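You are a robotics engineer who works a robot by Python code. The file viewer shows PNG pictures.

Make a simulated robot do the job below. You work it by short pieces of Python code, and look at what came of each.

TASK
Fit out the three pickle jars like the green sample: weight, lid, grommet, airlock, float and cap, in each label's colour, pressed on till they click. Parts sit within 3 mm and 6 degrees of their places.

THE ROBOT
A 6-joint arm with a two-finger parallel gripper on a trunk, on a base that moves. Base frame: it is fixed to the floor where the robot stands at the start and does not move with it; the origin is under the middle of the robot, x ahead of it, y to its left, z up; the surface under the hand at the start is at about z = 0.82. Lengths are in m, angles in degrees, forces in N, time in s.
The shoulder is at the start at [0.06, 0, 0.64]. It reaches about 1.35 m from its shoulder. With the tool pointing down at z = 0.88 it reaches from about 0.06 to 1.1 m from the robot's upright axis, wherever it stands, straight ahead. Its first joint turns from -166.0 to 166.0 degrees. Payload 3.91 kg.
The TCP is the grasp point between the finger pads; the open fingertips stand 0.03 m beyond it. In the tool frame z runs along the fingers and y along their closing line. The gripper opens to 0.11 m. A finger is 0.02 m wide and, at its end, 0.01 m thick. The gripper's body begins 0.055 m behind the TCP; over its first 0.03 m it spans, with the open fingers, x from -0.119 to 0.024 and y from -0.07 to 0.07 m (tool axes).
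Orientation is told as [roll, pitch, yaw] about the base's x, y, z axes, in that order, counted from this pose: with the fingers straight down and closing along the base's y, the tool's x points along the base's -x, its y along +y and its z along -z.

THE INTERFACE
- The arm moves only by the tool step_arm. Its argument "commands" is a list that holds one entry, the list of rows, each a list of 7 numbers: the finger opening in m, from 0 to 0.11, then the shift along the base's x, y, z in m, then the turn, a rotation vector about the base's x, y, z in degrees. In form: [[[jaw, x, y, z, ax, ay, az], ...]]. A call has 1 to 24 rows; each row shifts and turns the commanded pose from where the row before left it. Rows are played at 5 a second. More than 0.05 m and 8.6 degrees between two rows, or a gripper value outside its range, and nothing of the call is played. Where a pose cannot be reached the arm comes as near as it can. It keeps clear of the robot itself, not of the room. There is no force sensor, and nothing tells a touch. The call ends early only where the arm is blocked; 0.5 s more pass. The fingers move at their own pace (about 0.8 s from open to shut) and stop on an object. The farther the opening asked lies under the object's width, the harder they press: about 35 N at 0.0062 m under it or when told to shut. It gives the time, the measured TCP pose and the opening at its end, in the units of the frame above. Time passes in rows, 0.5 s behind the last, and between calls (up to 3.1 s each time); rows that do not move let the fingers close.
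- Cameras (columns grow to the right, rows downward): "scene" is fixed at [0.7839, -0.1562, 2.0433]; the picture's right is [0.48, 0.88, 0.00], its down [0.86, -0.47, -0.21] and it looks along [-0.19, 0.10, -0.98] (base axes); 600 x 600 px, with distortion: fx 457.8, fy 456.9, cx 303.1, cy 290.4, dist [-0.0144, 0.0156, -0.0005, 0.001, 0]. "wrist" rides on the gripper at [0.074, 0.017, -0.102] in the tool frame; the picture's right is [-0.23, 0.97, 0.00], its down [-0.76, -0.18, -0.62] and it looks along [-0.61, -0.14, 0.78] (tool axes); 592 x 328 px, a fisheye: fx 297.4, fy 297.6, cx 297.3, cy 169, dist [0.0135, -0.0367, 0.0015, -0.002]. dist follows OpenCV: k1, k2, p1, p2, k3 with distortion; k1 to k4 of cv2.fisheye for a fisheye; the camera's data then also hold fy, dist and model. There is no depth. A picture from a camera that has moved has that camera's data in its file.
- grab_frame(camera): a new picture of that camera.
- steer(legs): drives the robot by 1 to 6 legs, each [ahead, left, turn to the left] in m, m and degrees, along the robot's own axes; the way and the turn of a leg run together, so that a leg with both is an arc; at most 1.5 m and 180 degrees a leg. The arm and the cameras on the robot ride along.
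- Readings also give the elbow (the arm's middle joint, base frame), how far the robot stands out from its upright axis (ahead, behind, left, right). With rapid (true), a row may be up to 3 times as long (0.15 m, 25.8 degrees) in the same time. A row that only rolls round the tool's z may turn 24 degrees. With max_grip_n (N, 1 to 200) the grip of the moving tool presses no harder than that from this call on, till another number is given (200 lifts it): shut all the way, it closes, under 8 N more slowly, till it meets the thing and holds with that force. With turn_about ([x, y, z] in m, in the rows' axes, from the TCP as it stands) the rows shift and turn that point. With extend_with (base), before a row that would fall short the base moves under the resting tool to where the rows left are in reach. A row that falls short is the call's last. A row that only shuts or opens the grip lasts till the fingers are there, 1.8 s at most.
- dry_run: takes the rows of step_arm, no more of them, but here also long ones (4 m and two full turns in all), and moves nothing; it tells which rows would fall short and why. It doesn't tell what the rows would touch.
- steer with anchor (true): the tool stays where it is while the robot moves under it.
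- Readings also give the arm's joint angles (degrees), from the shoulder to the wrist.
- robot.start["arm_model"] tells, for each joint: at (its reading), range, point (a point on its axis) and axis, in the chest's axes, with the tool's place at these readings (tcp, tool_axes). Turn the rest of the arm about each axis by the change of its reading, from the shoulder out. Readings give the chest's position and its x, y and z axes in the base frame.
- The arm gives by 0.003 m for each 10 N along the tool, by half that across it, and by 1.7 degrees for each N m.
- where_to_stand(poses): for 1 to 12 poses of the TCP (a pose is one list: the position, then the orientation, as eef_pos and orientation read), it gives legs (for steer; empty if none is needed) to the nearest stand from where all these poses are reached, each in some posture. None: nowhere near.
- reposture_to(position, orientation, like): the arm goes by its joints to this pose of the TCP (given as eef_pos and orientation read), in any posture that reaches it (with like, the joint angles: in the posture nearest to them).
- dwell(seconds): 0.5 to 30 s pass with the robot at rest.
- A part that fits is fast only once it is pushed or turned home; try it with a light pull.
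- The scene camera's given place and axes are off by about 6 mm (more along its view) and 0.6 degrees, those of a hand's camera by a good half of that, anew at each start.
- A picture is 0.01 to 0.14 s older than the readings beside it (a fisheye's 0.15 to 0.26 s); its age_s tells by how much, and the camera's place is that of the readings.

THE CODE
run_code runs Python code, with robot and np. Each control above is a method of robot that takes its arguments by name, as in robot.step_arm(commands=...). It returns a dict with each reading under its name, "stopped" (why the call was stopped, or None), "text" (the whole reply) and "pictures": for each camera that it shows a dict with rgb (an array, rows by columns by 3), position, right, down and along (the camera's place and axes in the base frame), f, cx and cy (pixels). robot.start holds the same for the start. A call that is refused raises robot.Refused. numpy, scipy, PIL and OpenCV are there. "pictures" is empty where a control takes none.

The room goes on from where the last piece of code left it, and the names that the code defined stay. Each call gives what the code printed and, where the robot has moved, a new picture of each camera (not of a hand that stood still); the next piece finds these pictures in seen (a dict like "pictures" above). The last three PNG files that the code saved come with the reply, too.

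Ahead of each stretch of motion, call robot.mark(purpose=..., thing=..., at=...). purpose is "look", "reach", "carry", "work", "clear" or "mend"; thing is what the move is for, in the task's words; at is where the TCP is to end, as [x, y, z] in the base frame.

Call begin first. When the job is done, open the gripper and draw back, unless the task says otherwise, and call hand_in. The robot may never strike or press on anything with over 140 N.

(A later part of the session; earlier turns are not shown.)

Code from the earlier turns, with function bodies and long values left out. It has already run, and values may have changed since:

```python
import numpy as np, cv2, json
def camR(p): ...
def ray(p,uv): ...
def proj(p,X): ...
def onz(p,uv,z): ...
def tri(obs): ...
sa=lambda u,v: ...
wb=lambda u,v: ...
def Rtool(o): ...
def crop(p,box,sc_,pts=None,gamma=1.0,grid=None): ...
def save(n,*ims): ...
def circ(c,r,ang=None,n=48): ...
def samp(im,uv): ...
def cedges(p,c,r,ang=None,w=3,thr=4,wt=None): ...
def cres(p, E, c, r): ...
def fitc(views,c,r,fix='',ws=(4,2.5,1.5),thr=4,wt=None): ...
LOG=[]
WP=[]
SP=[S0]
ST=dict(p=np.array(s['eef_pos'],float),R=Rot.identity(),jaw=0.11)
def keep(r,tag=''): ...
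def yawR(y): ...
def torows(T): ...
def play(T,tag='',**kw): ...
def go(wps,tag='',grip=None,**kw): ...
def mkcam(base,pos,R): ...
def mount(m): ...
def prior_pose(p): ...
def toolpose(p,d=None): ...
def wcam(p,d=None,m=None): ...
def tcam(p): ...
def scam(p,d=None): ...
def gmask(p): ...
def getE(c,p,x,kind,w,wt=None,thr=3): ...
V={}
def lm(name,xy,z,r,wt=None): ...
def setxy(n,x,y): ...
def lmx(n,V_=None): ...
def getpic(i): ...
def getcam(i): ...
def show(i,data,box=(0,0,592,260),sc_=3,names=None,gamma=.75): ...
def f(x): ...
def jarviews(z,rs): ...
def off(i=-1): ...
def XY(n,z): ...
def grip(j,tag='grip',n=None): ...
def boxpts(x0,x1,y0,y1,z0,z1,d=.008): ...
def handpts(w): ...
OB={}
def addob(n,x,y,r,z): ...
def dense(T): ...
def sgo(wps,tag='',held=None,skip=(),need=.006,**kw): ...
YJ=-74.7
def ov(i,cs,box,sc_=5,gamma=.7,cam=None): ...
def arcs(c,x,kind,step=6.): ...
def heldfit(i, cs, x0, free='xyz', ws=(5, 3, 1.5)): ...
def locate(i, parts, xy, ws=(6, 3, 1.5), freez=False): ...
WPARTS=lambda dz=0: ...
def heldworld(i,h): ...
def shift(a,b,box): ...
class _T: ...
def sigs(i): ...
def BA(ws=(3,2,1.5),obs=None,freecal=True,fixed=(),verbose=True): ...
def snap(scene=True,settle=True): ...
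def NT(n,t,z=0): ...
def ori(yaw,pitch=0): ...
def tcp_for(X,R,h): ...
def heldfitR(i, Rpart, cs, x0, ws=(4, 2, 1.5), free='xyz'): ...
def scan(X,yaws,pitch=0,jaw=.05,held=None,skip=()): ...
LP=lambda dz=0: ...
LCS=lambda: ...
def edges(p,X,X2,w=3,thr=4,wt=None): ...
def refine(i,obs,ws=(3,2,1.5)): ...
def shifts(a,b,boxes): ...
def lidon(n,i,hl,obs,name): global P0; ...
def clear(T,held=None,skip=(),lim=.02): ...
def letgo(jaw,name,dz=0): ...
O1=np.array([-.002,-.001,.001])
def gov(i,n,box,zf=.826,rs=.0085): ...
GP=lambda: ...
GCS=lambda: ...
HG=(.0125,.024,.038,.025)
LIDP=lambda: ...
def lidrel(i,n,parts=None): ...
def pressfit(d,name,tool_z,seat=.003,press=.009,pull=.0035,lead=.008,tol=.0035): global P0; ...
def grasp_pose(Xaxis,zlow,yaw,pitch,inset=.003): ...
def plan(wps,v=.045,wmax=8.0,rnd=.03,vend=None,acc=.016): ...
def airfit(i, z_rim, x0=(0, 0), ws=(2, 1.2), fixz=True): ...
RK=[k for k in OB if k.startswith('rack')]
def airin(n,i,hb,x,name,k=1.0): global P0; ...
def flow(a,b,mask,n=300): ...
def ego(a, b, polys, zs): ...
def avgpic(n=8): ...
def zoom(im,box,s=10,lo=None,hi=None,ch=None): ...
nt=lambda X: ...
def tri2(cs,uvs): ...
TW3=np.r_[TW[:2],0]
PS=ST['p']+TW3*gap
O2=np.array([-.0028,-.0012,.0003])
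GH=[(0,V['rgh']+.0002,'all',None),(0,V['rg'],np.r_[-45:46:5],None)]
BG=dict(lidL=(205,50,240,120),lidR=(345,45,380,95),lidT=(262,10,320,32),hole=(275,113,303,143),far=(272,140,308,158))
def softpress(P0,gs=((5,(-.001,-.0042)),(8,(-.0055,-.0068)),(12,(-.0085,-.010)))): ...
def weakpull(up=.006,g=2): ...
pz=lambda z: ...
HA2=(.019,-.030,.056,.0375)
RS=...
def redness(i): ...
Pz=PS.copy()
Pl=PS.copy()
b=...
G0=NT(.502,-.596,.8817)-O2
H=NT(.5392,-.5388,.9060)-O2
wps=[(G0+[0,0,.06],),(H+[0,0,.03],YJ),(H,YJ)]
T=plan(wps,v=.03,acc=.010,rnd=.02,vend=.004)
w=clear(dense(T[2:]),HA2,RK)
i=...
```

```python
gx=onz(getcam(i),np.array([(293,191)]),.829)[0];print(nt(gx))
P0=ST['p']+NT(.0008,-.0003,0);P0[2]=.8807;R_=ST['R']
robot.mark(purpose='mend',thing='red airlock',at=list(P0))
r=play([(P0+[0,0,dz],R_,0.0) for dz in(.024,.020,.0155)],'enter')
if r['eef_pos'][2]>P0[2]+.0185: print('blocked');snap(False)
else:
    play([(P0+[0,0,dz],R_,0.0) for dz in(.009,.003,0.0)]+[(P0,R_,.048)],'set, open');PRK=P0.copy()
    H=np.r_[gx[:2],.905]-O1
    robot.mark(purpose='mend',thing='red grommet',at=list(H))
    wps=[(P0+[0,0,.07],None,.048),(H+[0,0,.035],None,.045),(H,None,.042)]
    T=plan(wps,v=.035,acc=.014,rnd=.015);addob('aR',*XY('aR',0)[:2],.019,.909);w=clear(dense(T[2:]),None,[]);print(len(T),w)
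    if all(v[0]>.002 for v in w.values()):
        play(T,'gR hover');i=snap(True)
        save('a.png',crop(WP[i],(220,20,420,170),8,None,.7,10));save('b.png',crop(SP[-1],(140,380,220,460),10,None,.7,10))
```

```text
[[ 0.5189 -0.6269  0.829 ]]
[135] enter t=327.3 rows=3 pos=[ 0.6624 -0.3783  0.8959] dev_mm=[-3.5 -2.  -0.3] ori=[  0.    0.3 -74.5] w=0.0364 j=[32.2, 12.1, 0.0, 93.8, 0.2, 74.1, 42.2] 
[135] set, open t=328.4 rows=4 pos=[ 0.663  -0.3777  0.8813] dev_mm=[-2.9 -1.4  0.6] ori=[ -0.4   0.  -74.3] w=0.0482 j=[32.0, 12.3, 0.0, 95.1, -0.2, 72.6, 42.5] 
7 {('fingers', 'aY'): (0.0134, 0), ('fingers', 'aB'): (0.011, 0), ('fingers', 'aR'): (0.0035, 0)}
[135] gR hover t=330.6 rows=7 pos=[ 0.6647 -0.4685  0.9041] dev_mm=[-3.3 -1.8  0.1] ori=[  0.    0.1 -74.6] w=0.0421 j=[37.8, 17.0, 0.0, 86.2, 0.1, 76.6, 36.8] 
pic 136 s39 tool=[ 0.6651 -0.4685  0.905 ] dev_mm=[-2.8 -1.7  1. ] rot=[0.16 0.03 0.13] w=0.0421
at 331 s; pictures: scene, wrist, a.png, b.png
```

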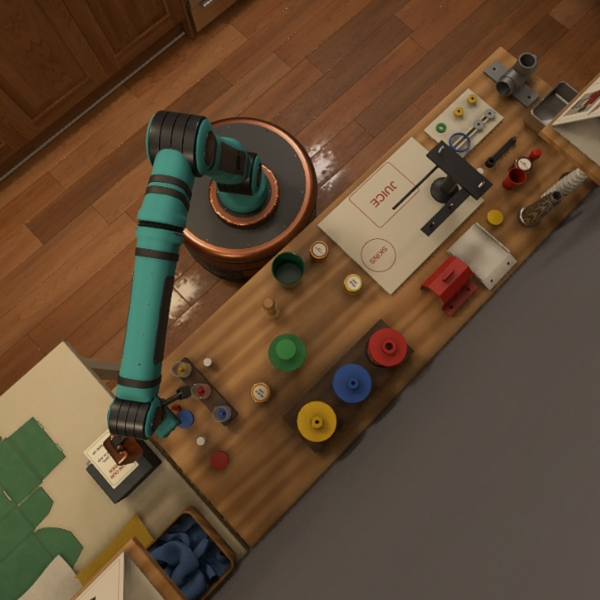

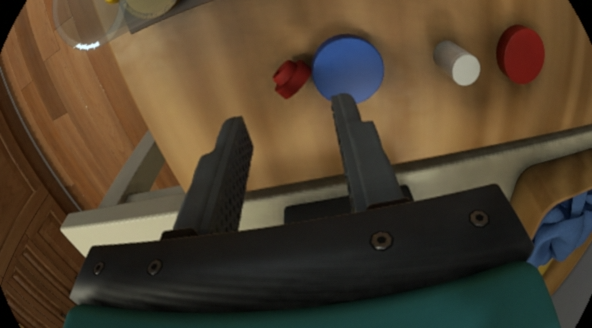

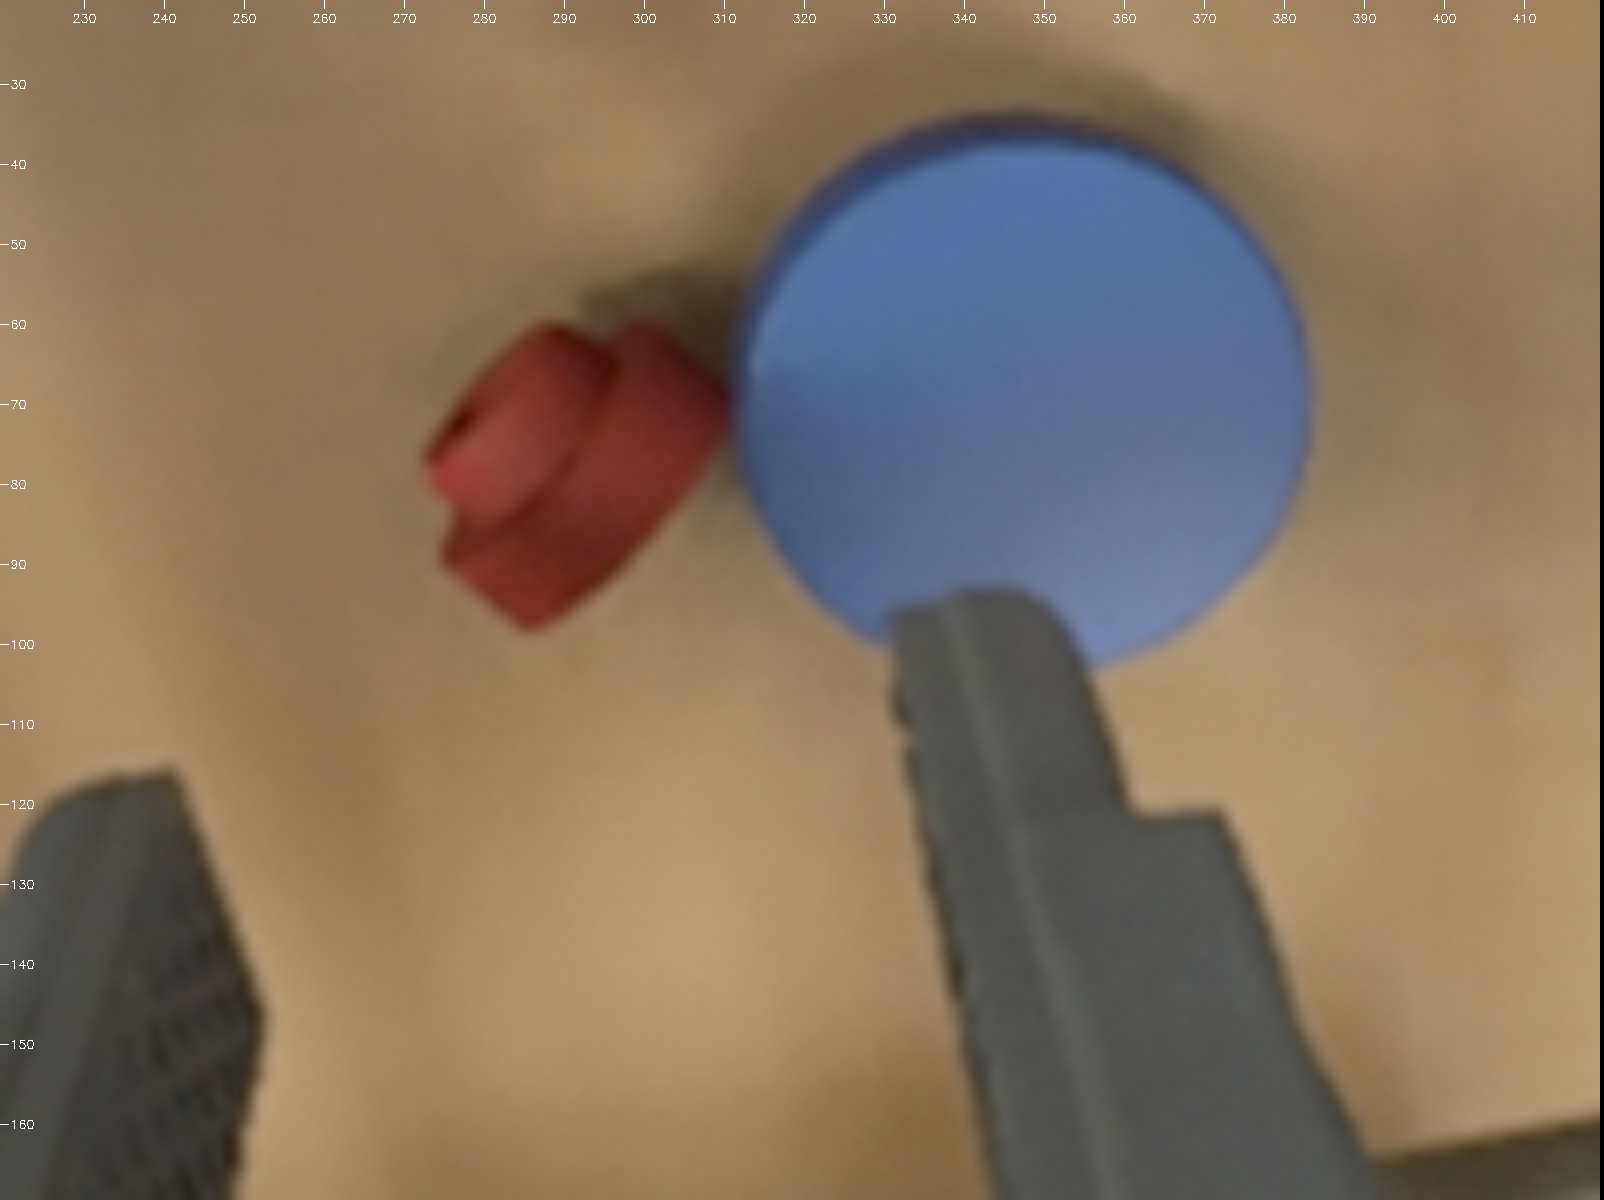

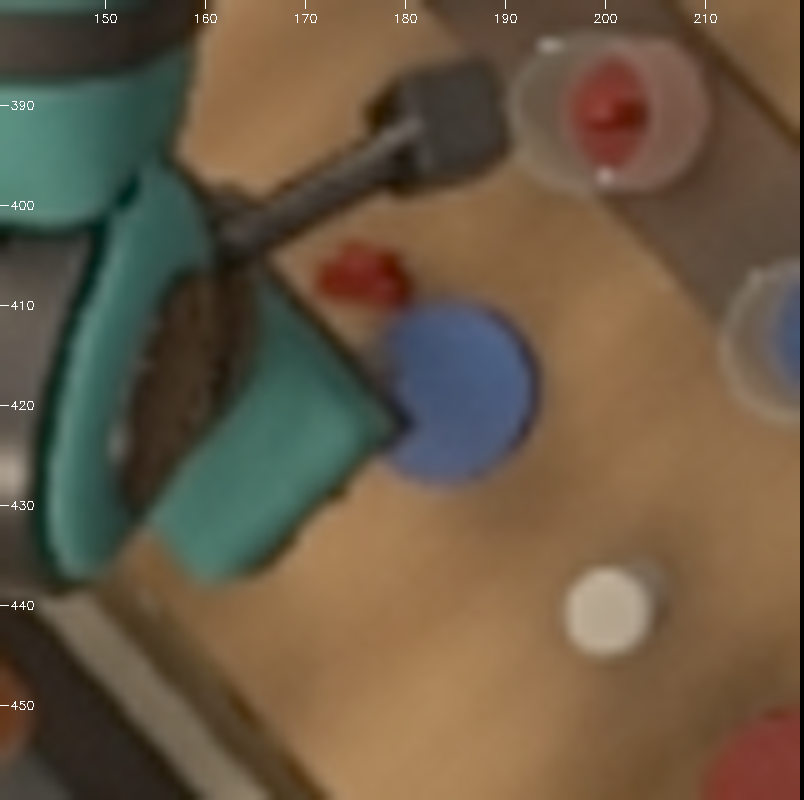

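```python
c=getcam(i);U=np.array([(310.7,70.3),(286,98.3),(299.5,60),(275,89),(288.5,60),(272.7,77)])
X=onz(c,U,.8325);print(nt(X),np.linalg.norm(X[0]-X[1]),np.linalg.norm(X[2]-X[3]),np.linalg.norm(X[4]-X[5]))
m0=(X[0]+X[1])/2;m1=(X[2]+X[3])/2;m2=(X[4]+X[5])/2
d=(X[0]-X[1])+(X[2]-X[3]);d/=np.linalg.norm(d);ax=np.array([-d[1],d[0],0]);ax*=np.sign(ax@(m2-m0))
print('axis',np.degrees(np.arctan2(ax[1],ax[0])),np.degrees(np.arctan2(*(m2-m0)[1::-1])),(m1-m0)@ax,(m2-m0)@ax,nt(m0))
def ring(cn,ax,r,n=40):
    u=np.cross(ax,[0,0,1.]);u/=np.linalg.norm(u);v=np.cross(ax,u);a=np.linspace(0,2*np.pi,n,endpoint=False)[:,None];return cn+r*(np.cos(a)*u+np.sin(a)*v)
save('a.png',crop(WP[i],(255,45,330,115),14,[proj(c,ring(m0,ax,.0125)),proj(c,ring(m0+.007*ax,ax,.0125)),proj(c,ring(m0+.014*ax,ax,.0086))],.7,10))
print(nt(np.r_[locate(i,[(V['zc'],V['rc'],np.r_[-100:101:5],None)],XY('cB',0)[:2])[0][:2],0]))
```

```text
[[ 0.5323 -0.6185  0.8325]
 [ 0.5133 -0.6333  0.8325]
 [ 0.5272 -0.6107  0.8325]
 [ 0.5083 -0.6255  0.8325]
 [ 0.5209 -0.6092  0.8325]
 [ 0.5091 -0.6175  0.8325]] 0.024020849067389015 0.024043007940232897 0.014490437711404729
axis 143.3478841895534 137.06712306339153 0.009283016867942698 0.014756658278156188 [[ 0.5228 -0.6259  0.8325]]
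[[ 0.5547 -0.6254  0.    ]]
at 331 s; pictures: a.png
```

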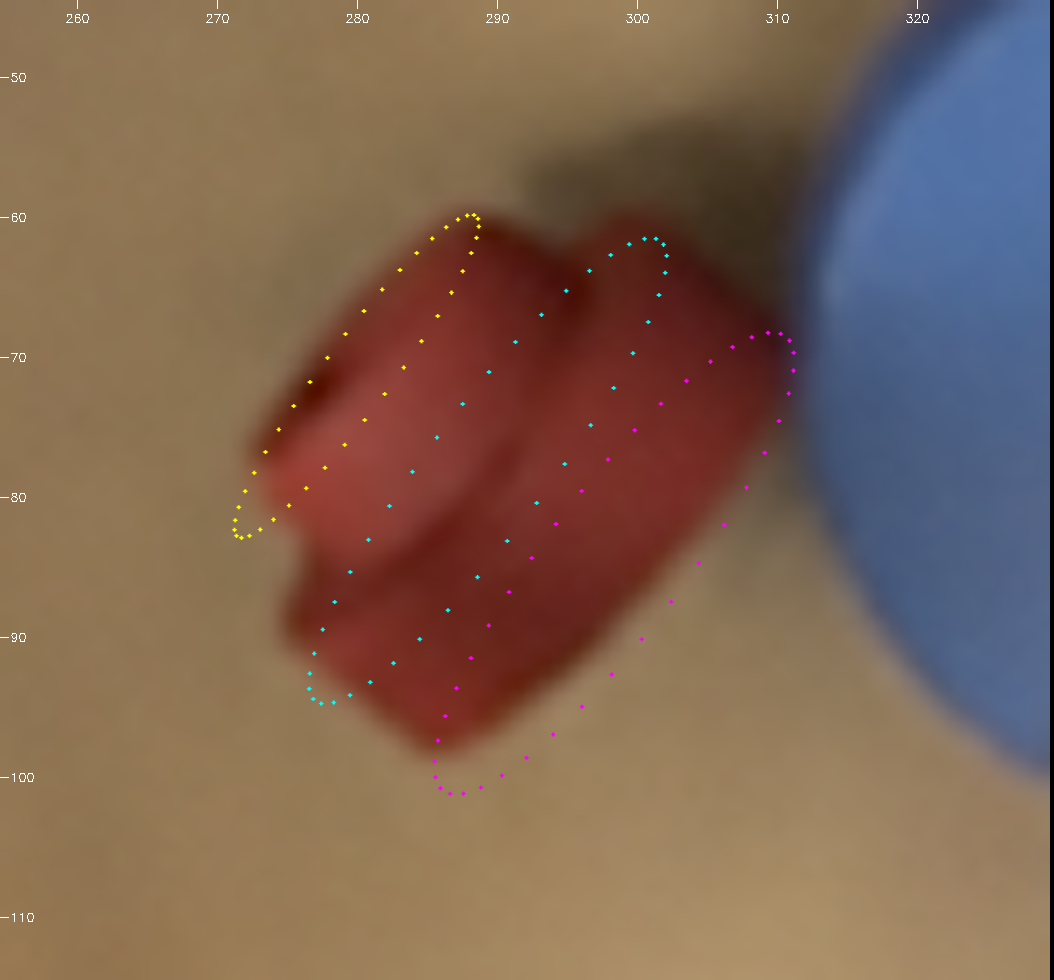

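```python
ang=146;ax=np.array([np.cos(np.radians(ang)),np.sin(np.radians(ang)),0]);m0=NT(.5222,-.6252,0)
O3=np.array([-.0028,-.0014,.0005])
S=m0-ax*.0165-O3;S[2]=.8711;E=m0+ax*.019-O3;E[2]=.8711
robot.mark(purpose='mend',thing='red grommet',at=list(E))
T=plan([(S+[0,0,.018],ang-180,0.0),(S,None,0.0)],v=.03,acc=.012,rnd=.008,vend=.005);w=clear(dense(T),None,[]);print(len(T),w)
play(T,'behind grommet');i=snap(False)
t,R=toolpose(WP[i]);print(R.T@(m0+[0,0,.8325]-t),t)
save('a.png',crop(WP[i],(200,20,400,200),6,None,.7,10))
```

```text
9 {('fingers', 'cB'): (0.0091, 17)}
[136] behind grommet t=333.3 rows=9 pos=[ 0.6818 -0.4746  0.8702] dev_mm=[-3.3 -1.5 -0.9] ori=[ -0.1   0.  -34. ] w=0.0001 j=[37.4, 19.2, 0.0, 86.6, 0.0, 74.0, -3.5] 
pic 137 s39 tool=[ 0.6824 -0.4735  0.8709] dev_mm=[-2.7 -0.5 -0.2] rot=[ 0.04  0.05 -0.03] w=0.0001
[ 0.016  -0.0008  0.0384] [ 0.6824 -0.4735  0.8709]
at 334 s; pictures: scene, wrist, a.png
```

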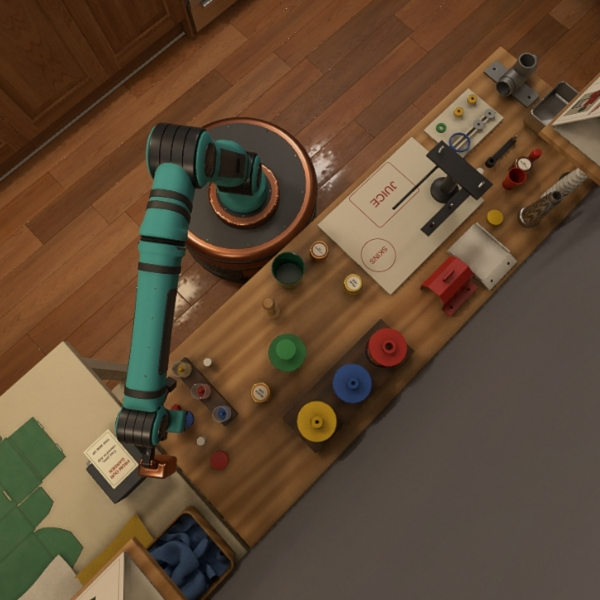

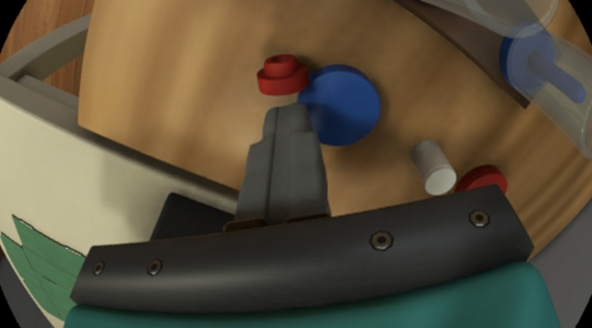

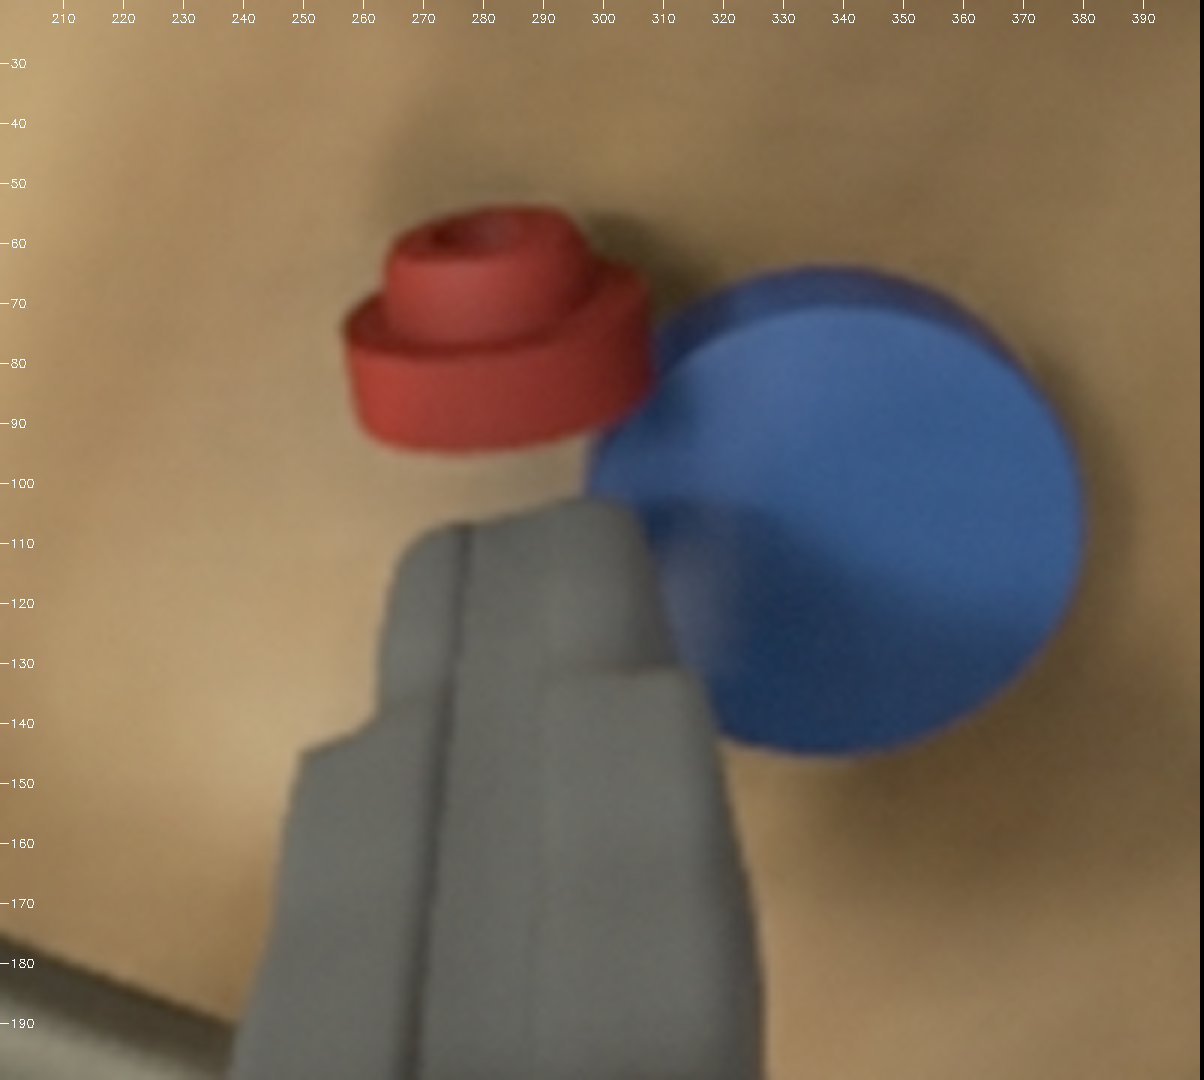

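```python
R_=ST['R']
play([(S+ax*s_+[0,0,dz],R_,0.0) for s_,dz in((.005,.0003),(.009,.0007),(.013,.001),(.017,.0012),(.021,.0012),(.025,.001),(.029,.0007),(.033,.0005),(.035,.001))],'tip grommet upright')
go([(ST['p']+[0,0,.02]-ax*.008,None,.038)],'rise, open',v=.012,acc=.008);i=snap(True)
save('a.png',crop(WP[i],(200,20,400,200),6,None,.7,10))
```

```text
[137] tip grommet upright t=336.0 rows=9 pos=[ 0.6537 -0.4554  0.8707] dev_mm=[-2.4 -1.9 -1.4] ori=[  0.    0.  -34.1] w=0.0001 j=[37.5, 15.9, 0.0, 91.2, 0.0, 72.6, -3.6] 
[137] rise, open t=337.0 rows=3 pos=[ 0.6597 -0.4604  0.8912] dev_mm=[-3.1 -2.4 -0.9] ori=[  0.    0.1 -34.1] w=0.0381 j=[37.5, 16.4, 0.0, 88.4, 0.0, 75.1, -3.5] 
pic 138 s40 tool=[ 0.6597 -0.4605  0.8915] dev_mm=[-3.1 -2.5 -0.6] rot=[ 0.07  0.06 -0.08] w=0.0381
at 337 s; pictures: scene, wrist, a.png
```

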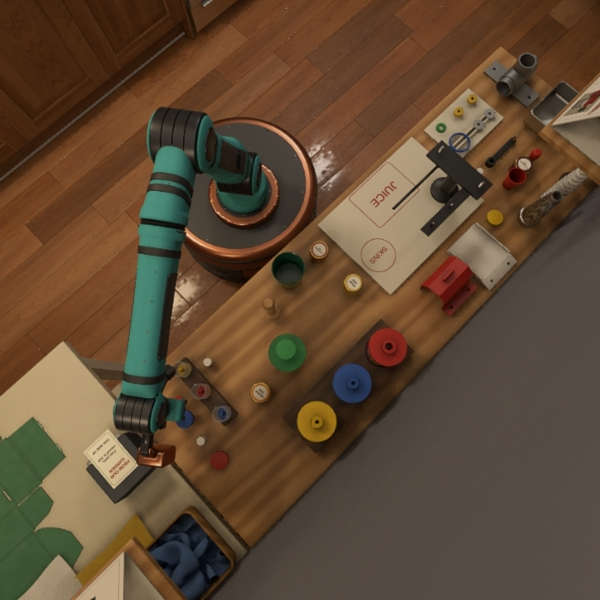

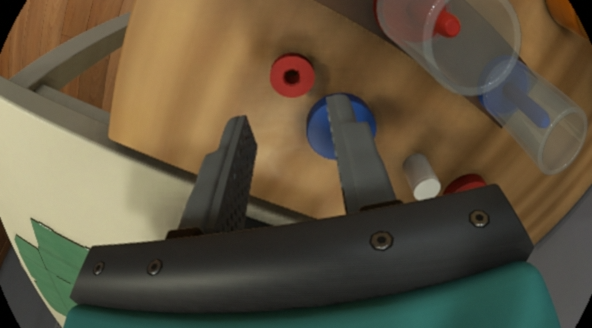

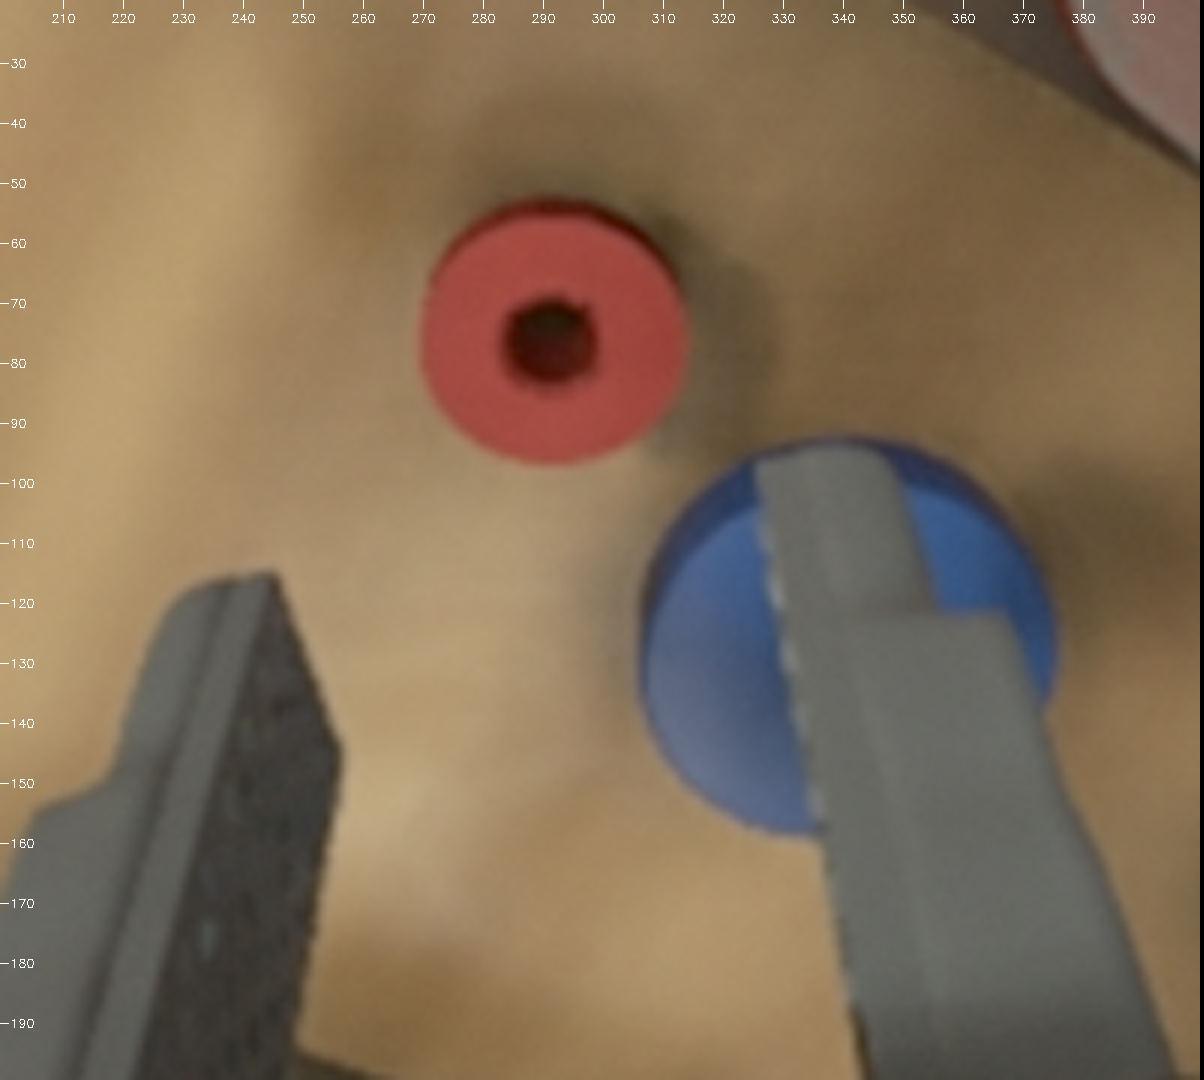

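```python
x0=onz(getcam(i),np.array([(291.5,76)]),V['zg'])[0]
x,Es,q=locate(i,[(V['zg'],V['rg'],np.r_[-100:101:5],None),(V['zg'],V['rgh'],'all',None)],x0[:2],ws=(3,1.5));print(nt(x),q)
t,R=toolpose(WP[i])
Gp=ST['p']+np.r_[x[:2]-t[:2],0];Gp[2]=.8578
for yw in(-34,-45,-55,-65):
    T=plan([(Gp+[0,0,.015],yw,.035),(Gp,)],v=.025,acc=.008,vend=.004);print(yw,len(T),clear(dense(T),None,[]))
```

```text
[[ 0.5094 -0.6063  0.    ]] 0.24
-34 5 {('fingers', 'rack3'): (0.0071, 9), ('fingers', 'cB'): (0.0092, 9), ('fingers', 'rack2'): (0.0151, 7), ('fingers', 'aR'): (0.015, 7), ('body', 'aR'): (0.0038, 9), ('bracket', 'box2'): (0.0172, 9)}
-45 5 {('fingers', 'cB'): (0.0049, 9), ('fingers', 'rack3'): (0.0115, 9), ('body', 'aR'): (0.0039, 9), ('fingers', 'aR'): (0.0194, 9), ('bracket', 'box2'): (0.0159, 9), ('bracket', 'box1'): (0.0171, 9)}
-55 7 {('fingers', 'cB'): (0.0, 11), ('body', 'aR'): (0.0106, 13), ('fingers', 'rack3'): (0.017, 13), ('bracket', 'box1'): (0.0158, 13), ('bracket', 'box2'): (0.0168, 13)}
-65 8 {('fingers', 'cB'): (-0.0041, 15), ('body', 'aR'): (0.0176, 15), ('bracket', 'box1'): (0.0158, 15), ('bracket', 'box2'): (0.017, 15)}
at 337 s; pictures: none, as the robot has not moved
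```

```python
robot.mark(purpose='mend',thing='red grommet',at=list(Gp))
T=plan([(Gp+[0,0,.015],-34,.035),(Gp,)],v=.025,acc=.008,vend=.004);play(T+[(Gp,ST['R'],0.0)],'gR down, grip')
H=np.array([.7964,.0695,1.002]);OB['jRc']=OB['jRc'][:3]+(.9595,)
wps=[(Gp+[0,0,.10],),(NT(.70,-.49,1.01),YJ),(NT(.78,-.34,1.025),),(H+[0,0,.023],),(H,)]
robot.mark(purpose='mend',thing='red grommet',at=list(H))
T=plan(wps,vend=.004);w=clear(dense(T[2:]),HG,[]);print(len(T),w)
if all(v[0]>.003 for v in w.values()) and LOG[-1]['w']>.02:
    play(T,'gR over lid');i=snap(False)
    h=heldfit(i,GH,np.r_[-.0003,0,.024],free='xy',ws=(3,2,1.2));print(h[0],h[2],lidrel(i,'R',LIDP()[:2]));shifts(97,i,BG)
    save('a.png',*[crop(WP[q],(200,0,385,200),4,None,.6,20) for q in(97,i)])
```

```text
[138] gR down, grip t=339.4 rows=6 pos=[ 0.6517 -0.4498  0.8586] dev_mm=[-2.7 -1.9  0.8] ori=[  0.1  -0.1 -34.1] w=0.0225 j=[37.3, 15.8, 0.0, 92.9, 0.1, 71.0, -3.4] 
19 {('fingers', 'aR'): (0.0174, 0), ('held', 'jYc'): (0.0161, 17), ('held', 'jBc'): (0.02, 23), ('held', 'jRc'): (0.0045, 33), ('fingers', 'jRc'): (0.0125, 33), ('held', 'jR'): (0.016, 33)}
[138] gR over lid t=344.0 rows=19 pos=[0.793  0.0692 1.0021] dev_mm=[-3.4 -0.3  0.1] ori=[  0.    0.2 -74.6] w=0.0224 j=[-5.3, 13.4, 0.0, 80.9, 0.1, 85.5, 80.0] 
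pic 139 s40 tool=[0.7938 0.0678 1.0022] dev_mm=[-2.6 -1.7  0.2] rot=[0.16 0.06 0.02] w=0.0224
[-0.      0.0003  0.024 ] 0.2963560705358156 (array([0.7932, 0.0682, 0.9465]), array([ 0.0004, -0.0005,  0.0558]), 0.14)
97 139 [('lidL', array([0.16, 0.5 ])), ('lidR', array([0.08, 0.34])), ('lidT', array([0.14, 0.73])), ('hole', array([-0.08, -0.29])), ('far', array([ 0.41, -0.74]))]
at 345 s; pictures: scene, wrist, a.png
```

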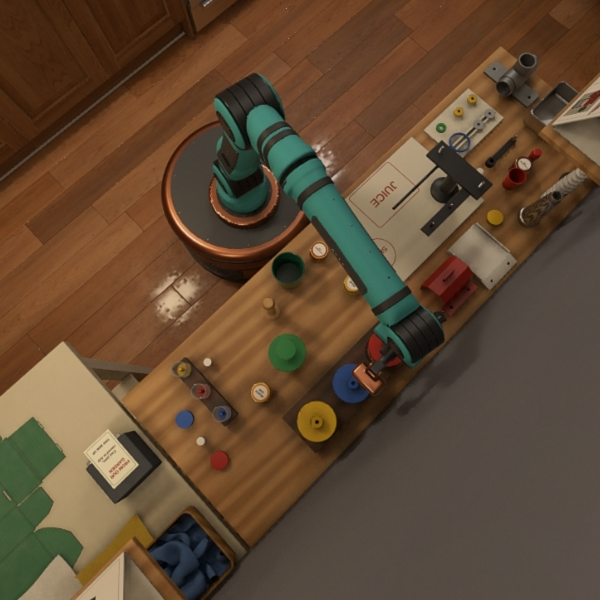

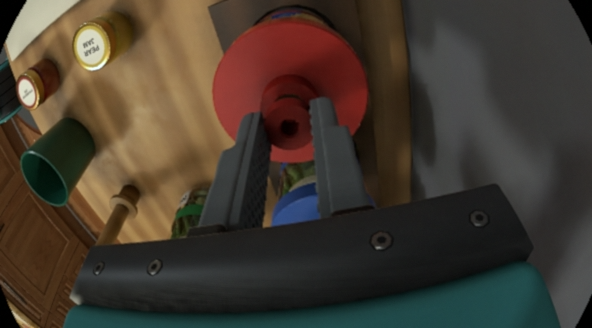

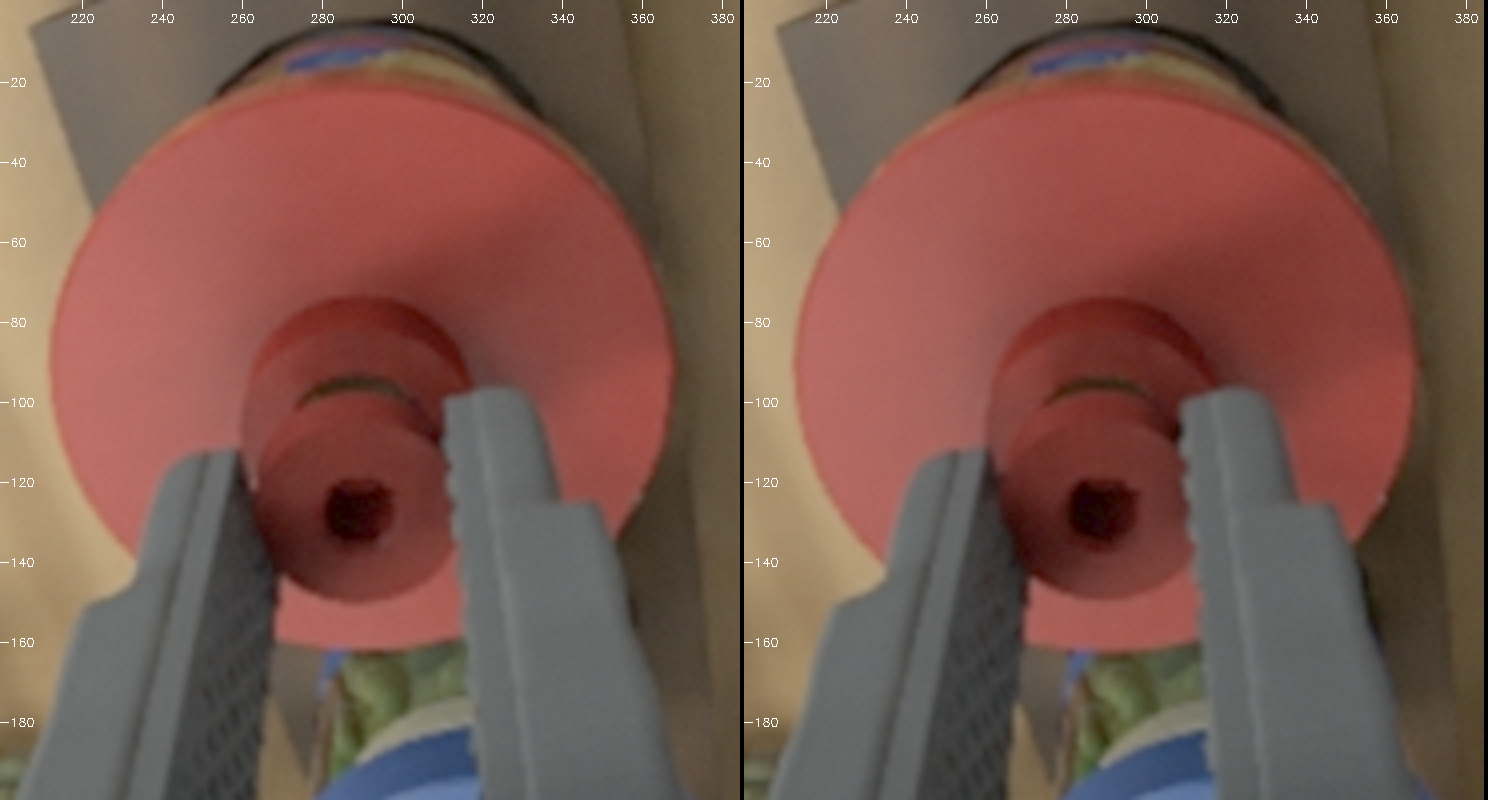

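```python
P0=ST['p']+[-.0003,-.0007,0];P0[2]=.990;R_=ST['R']
robot.mark(purpose='mend',thing='red grommet',at=list(P0))
r=play([(P0+[0,0,dz],R_,0.0) for dz in(.009,.005,.002,-.001)],'seat')
if r['eef_pos'][2]>.9932: print('blocked');snap(False)
else:
    play([(P0+[0,0,dz],R_,0.0) for dz in(-.005,-.008)],'press');a=snap(False)
    play([(P0+[0,0,dz],R_,0.0) for dz in(-.004,-.002)],'ease')
    play([(P0+[0,0,dz],R_,0.0) for dz in(-.002,-.002,.0,.0015,.0028)],'light pull',max_grip_n=2);b=snap(False)
    print(lidrel(a,'R'),lidrel(b,'R'));shifts(a,b,BG)
    save('a.png',*[crop(WP[q],(200,0,385,200),4,None,.6,20) for q in(a,b)])
```

```text
[139] seat t=345.6 rows=4 pos=[0.7937 0.0669 0.9946] dev_mm=[-2.4 -1.9  5.6] ori=[  0.2  -0.1 -74.6] w=0.0224 j=[-5.2, 13.4, 0.0, 81.7, -0.1, 84.5, 79.9] 
blocked
pic 140 s40 tool=[0.7939 0.0672 0.9926] dev_mm=[-2.2 -1.6  3.6] rot=[ 0.13 -0.01 -0.02] w=0.0223
at 346 s; pictures: scene, wrist
```

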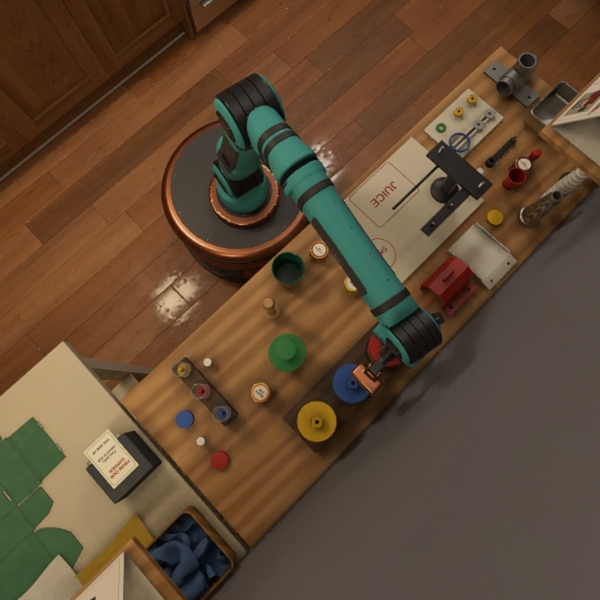

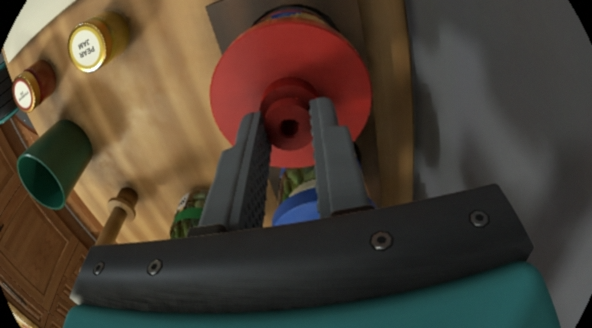

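```python
i=snap(False)
for q in(140,i,98):print(lidrel(q,'R',LIDP()[:2]),heldfit(q,GH,np.r_[0,0,.024],free='xy',ws=(3,2,1.2))[0])
shifts(139,i,BG);shifts(98,i,BG)
save('a.png',*[crop(WP[q],(240,60,340,170),6,None,.6,20) for q in(98,140,i)])
```

```text
pic 141 s40 tool=[0.7934 0.0679 0.989 ] dev_mm=[-2.7 -0.9 -0. ] rot=[ 0.43  0.   -0.01] w=0.0223
(array([0.7938, 0.0689, 0.944 ]), array([0.0015, 0.0003, 0.0486]), 0.15) [0.0001 0.0003 0.024 ]
(array([0.7933, 0.0689, 0.9458]), array([0.0007, 0.0001, 0.0432]), 0.21) [0.     0.0003 0.024 ]
(array([0.7946, 0.0691, 0.9478]), array([0.0011, 0.    , 0.0421]), 0.13) [ 0.0002 -0.0006  0.024 ]
139 141 [('lidL', array([-4.77,  7.72])), ('lidR', array([ 1.25, -0.63])), ('lidT', array([-0.09,  2.27])), ('hole', array([-0.05, -0.06])), ('far', array([0.43, 0.57]))]
98 141 [('lidL', array([ 1.15, -0.45])), ('lidR', array([0.26, 0.35])), ('lidT', array([1.38, 1.04])), ('hole', array([ 0.03, -0.61])), ('far', array([ 0.55, -0.54]))]
at 347 s; pictures: scene, wrist, a.png
```

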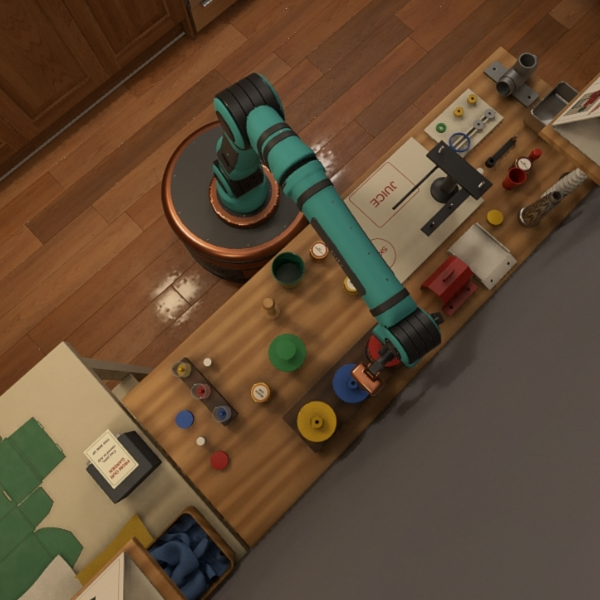

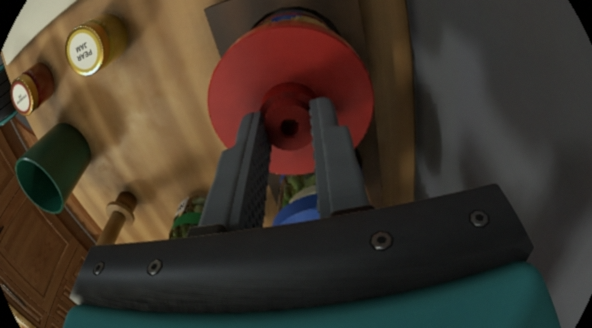

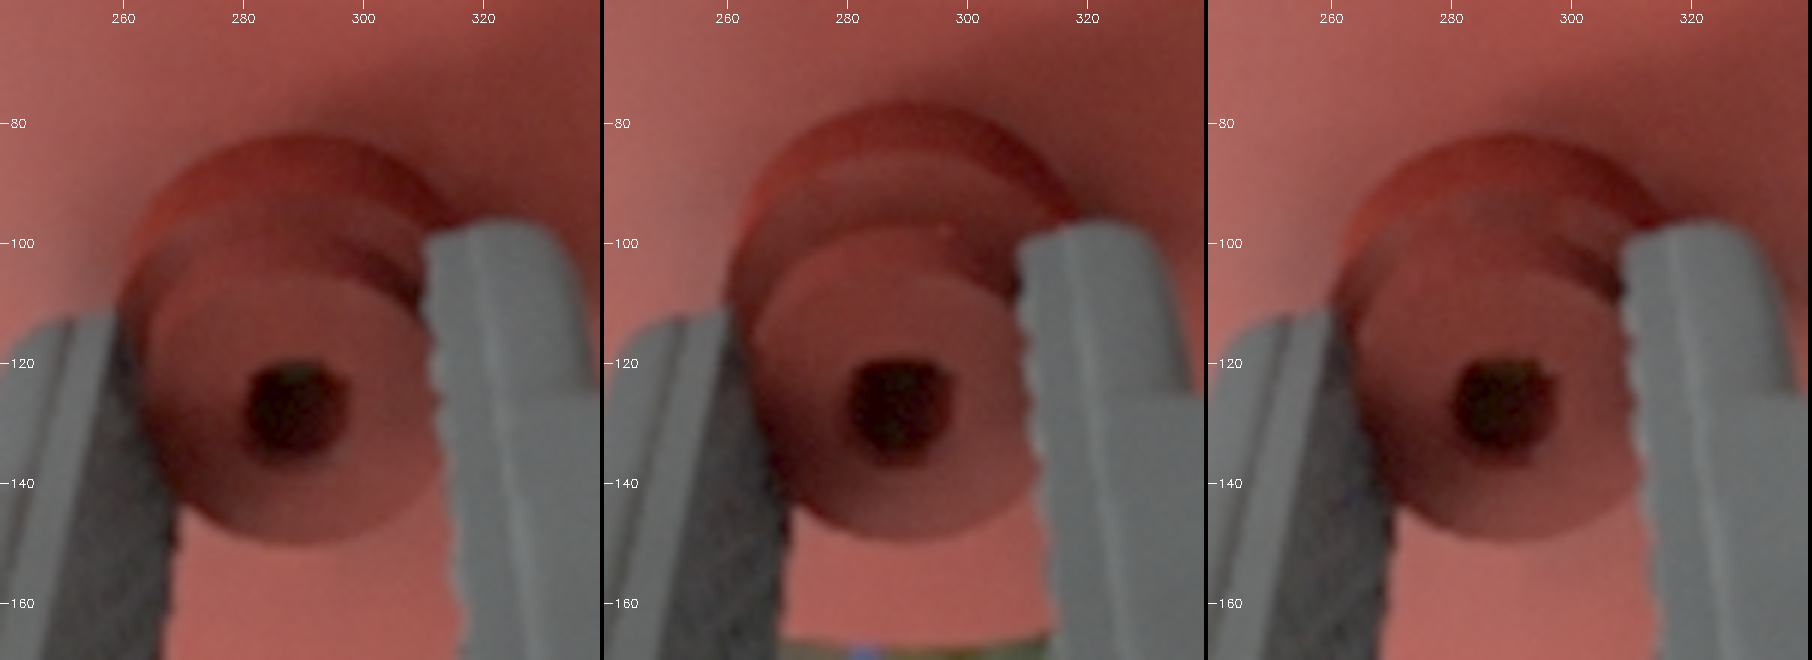

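```python
P0=P0+[-.0001,.0002,-.0006]
robot.mark(purpose='mend',thing='red grommet',at=list(P0))
play([(P0+[0,0,dz],R_,0.0) for dz in(-.004,-.0075)],'press');a=snap(False)
play([(P0+[0,0,dz],R_,0.0) for dz in(-.004,-.002)],'ease')
play([(P0+[0,0,dz],R_,0.0) for dz in(-.002,-.002,.0,.0015,.003)],'light pull',max_grip_n=2);b=snap(False)
print(lidrel(a,'R'),lidrel(b,'R'));shifts(a,b,BG)
save('a.png',*[crop(WP[q],(200,0,385,200),4,None,.6,20) for q in(a,b)])
```

```text
[141] press t=347.3 rows=2 pos=[0.7927 0.0666 0.9887] dev_mm=[-3.3 -2.4  6.8] ori=[  0.3   0.5 -74.8] w=0.0223 j=[-5.1, 13.5, 0.0, 82.3, 0.5, 83.9, 79.8] 
pic 142 s40 tool=[0.7934 0.0678 0.9889] dev_mm=[-2.6 -1.2  7. ] rot=[ 0.55 -0.07 -0.08] w=0.0223
[142] ease t=348.3 rows=2 pos=[0.7928 0.0666 0.9887] dev_mm=[-3.2 -2.4  1.3] ori=[  0.2   0.3 -74.7] w=0.0223 j=[-5.1, 13.4, 0.0, 82.3, 0.4, 83.8, 79.9] 
[142] light pull t=349.8 rows=5 pos=[0.7932 0.0673 0.9903] dev_mm=[-2.8 -1.7 -2.1] ori=[  0.1   0.1 -74.8] w=0.0236 j=[-5.2, 13.3, 0.0, 82.2, 0.1, 84.1, 80.0] 
pic 143 s40 tool=[0.7934 0.0675 0.9905] dev_mm=[-2.6 -1.5 -1.9] rot=[ 0.16 -0.14 -0.15] w=0.0236
(array([0.7933, 0.0689, 0.946 ]), array([0.0008, 0.    , 0.043 ]), 0.22) (array([0.7934, 0.0687, 0.9463]), array([0.0011, 0.0001, 0.0442]), 0.24)
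142 143 [('lidL', array([ 0.62, -1.9 ])), ('lidR', array([ 0.27, -0.05])), ('lidT', array([ 0.29, -1.1 ])), ('hole', array([-0.14, -1.69])), ('far', array([ 0.32, -1.64]))]
at 350 s; pictures: scene, wrist, a.png
```

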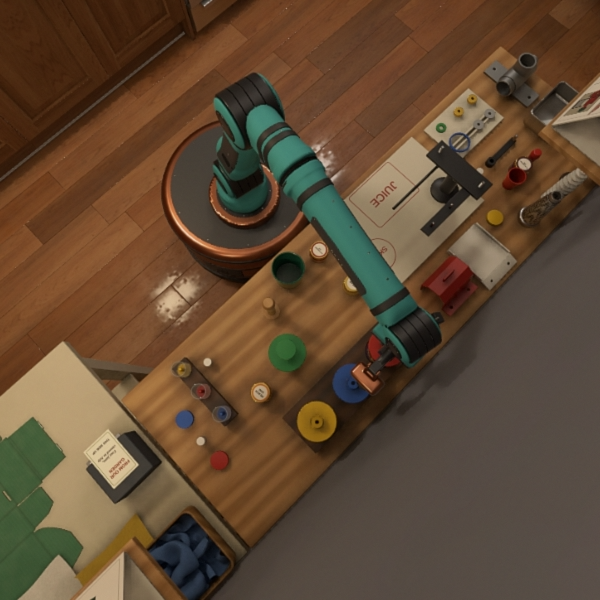

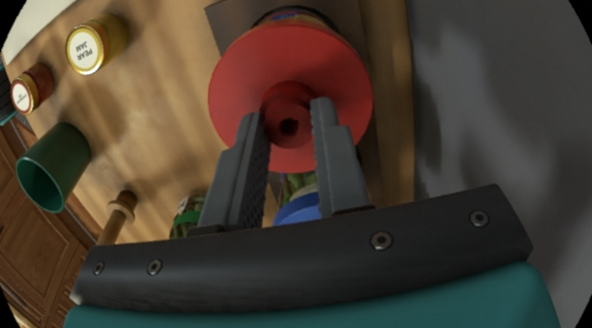

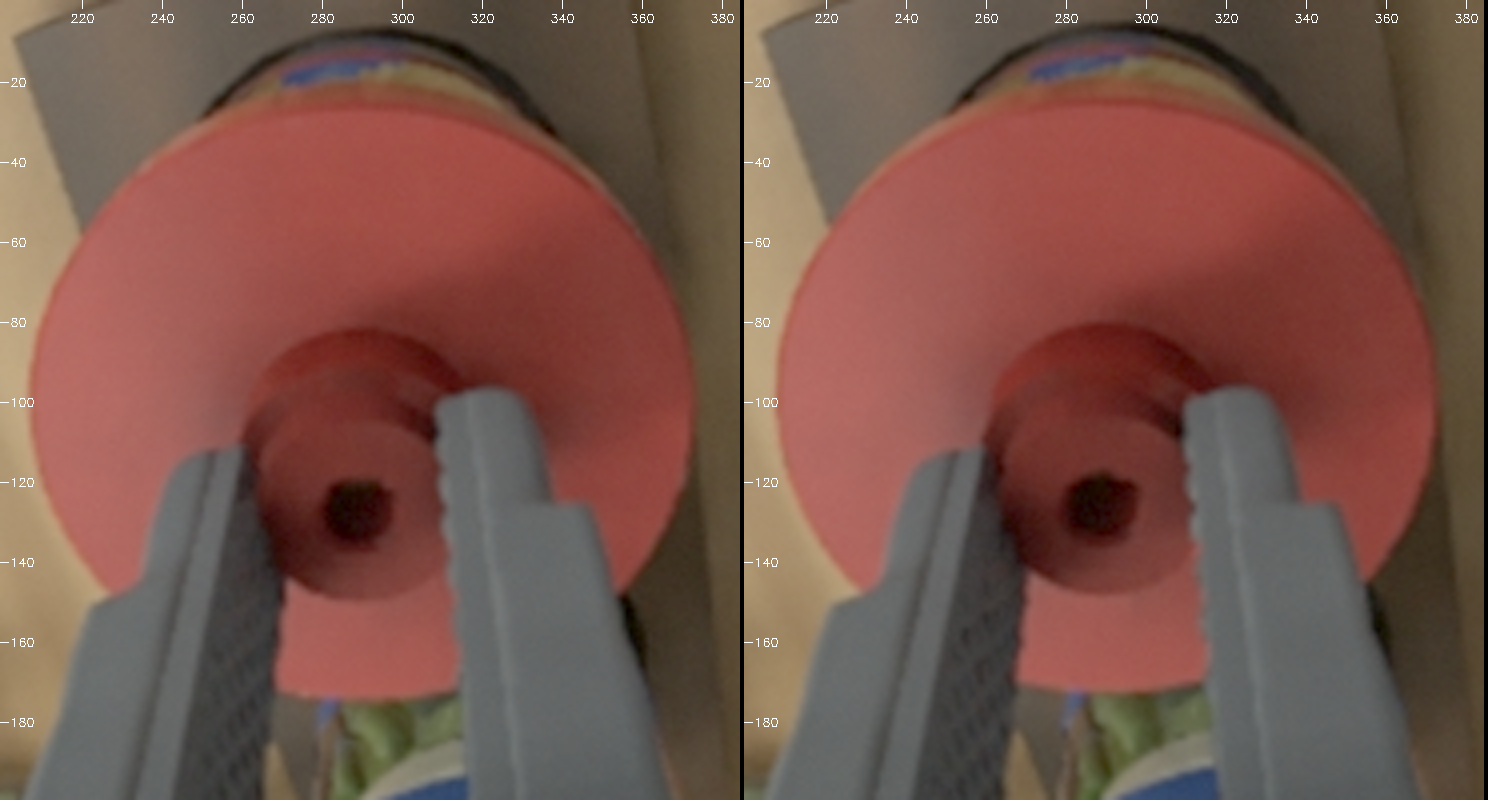

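```python
robot.mark(purpose='clear',thing='red grommet',at=list(P0+[0,0,.04]))
play([(ST['p']-[0,0,.0015],R_,.036)],'open',max_grip_n=8)
GA=np.array([.6654,-.3760,.8826])
robot.mark(purpose='reach',thing='red airlock',at=list(GA))
wps=[(P0+[0,0,.04],None,.04),(NT(.775,-.33,1.03),None,.048),(NT(.69,-.47,1.01),),(GA+[0,0,.097],),(GA,)]
T=plan(wps,vend=.006);w=clear(dense(T[1:]),None,['aR']+RK);print(len(T),w)
if all(v[0]>.004 for v in w.values()):
    play(T+[(GA,ST['R'],0.0)],'aR down, grip');i=snap(False)
    print(airfit(i,-0.0268,x0=(0,0),ws=(2,1.5,1.2))[:2]);shifts(113,i,dict(tube=(272,165,305,186),rimL=(226,175,250,215),baseE=(262,84,318,98)))
    save('a.png',crop(WP[i],(200,0,385,220),5,None,.7,20))
```

```text
[143] open t=351.0 rows=1 pos=[0.7928 0.0675 0.9918] dev_mm=[-3.2 -1.5  0.9] ori=[  0.    0.1 -74.8] w=0.036 j=[-5.2, 13.3, 0.0, 82.1, 0.1, 84.3, 80.0] 
17 {('fingers', 'aY'): (0.0144, 31), ('fingers', 'aB'): (0.01, 31)}
[143] aR down, grip t=355.7 rows=18 pos=[ 0.6629 -0.3793  0.8821] dev_mm=[-2.5 -3.3 -0.5] ori=[  0.1   0.2 -74.7] w=0.0373 j=[32.3, 12.4, 0.0, 94.9, 0.2, 72.6, 42.4] 
pic 144 s40 tool=[ 0.6634 -0.3792  0.8831] dev_mm=[-2.  -3.2  0.5] rot=[0.22 0.01 0.06] w=0.0373
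(array([-0.0001, -0.0005, -0.0268]), array([ 0.0001, -0.0003,  0.0364]))
113 144 [('tube', array([-0.43, -2.98])), ('rimL', array([-0.72, -1.84])), ('baseE', array([3.48, 0.66]))]
at 356 s; pictures: scene, wrist, a.png
```

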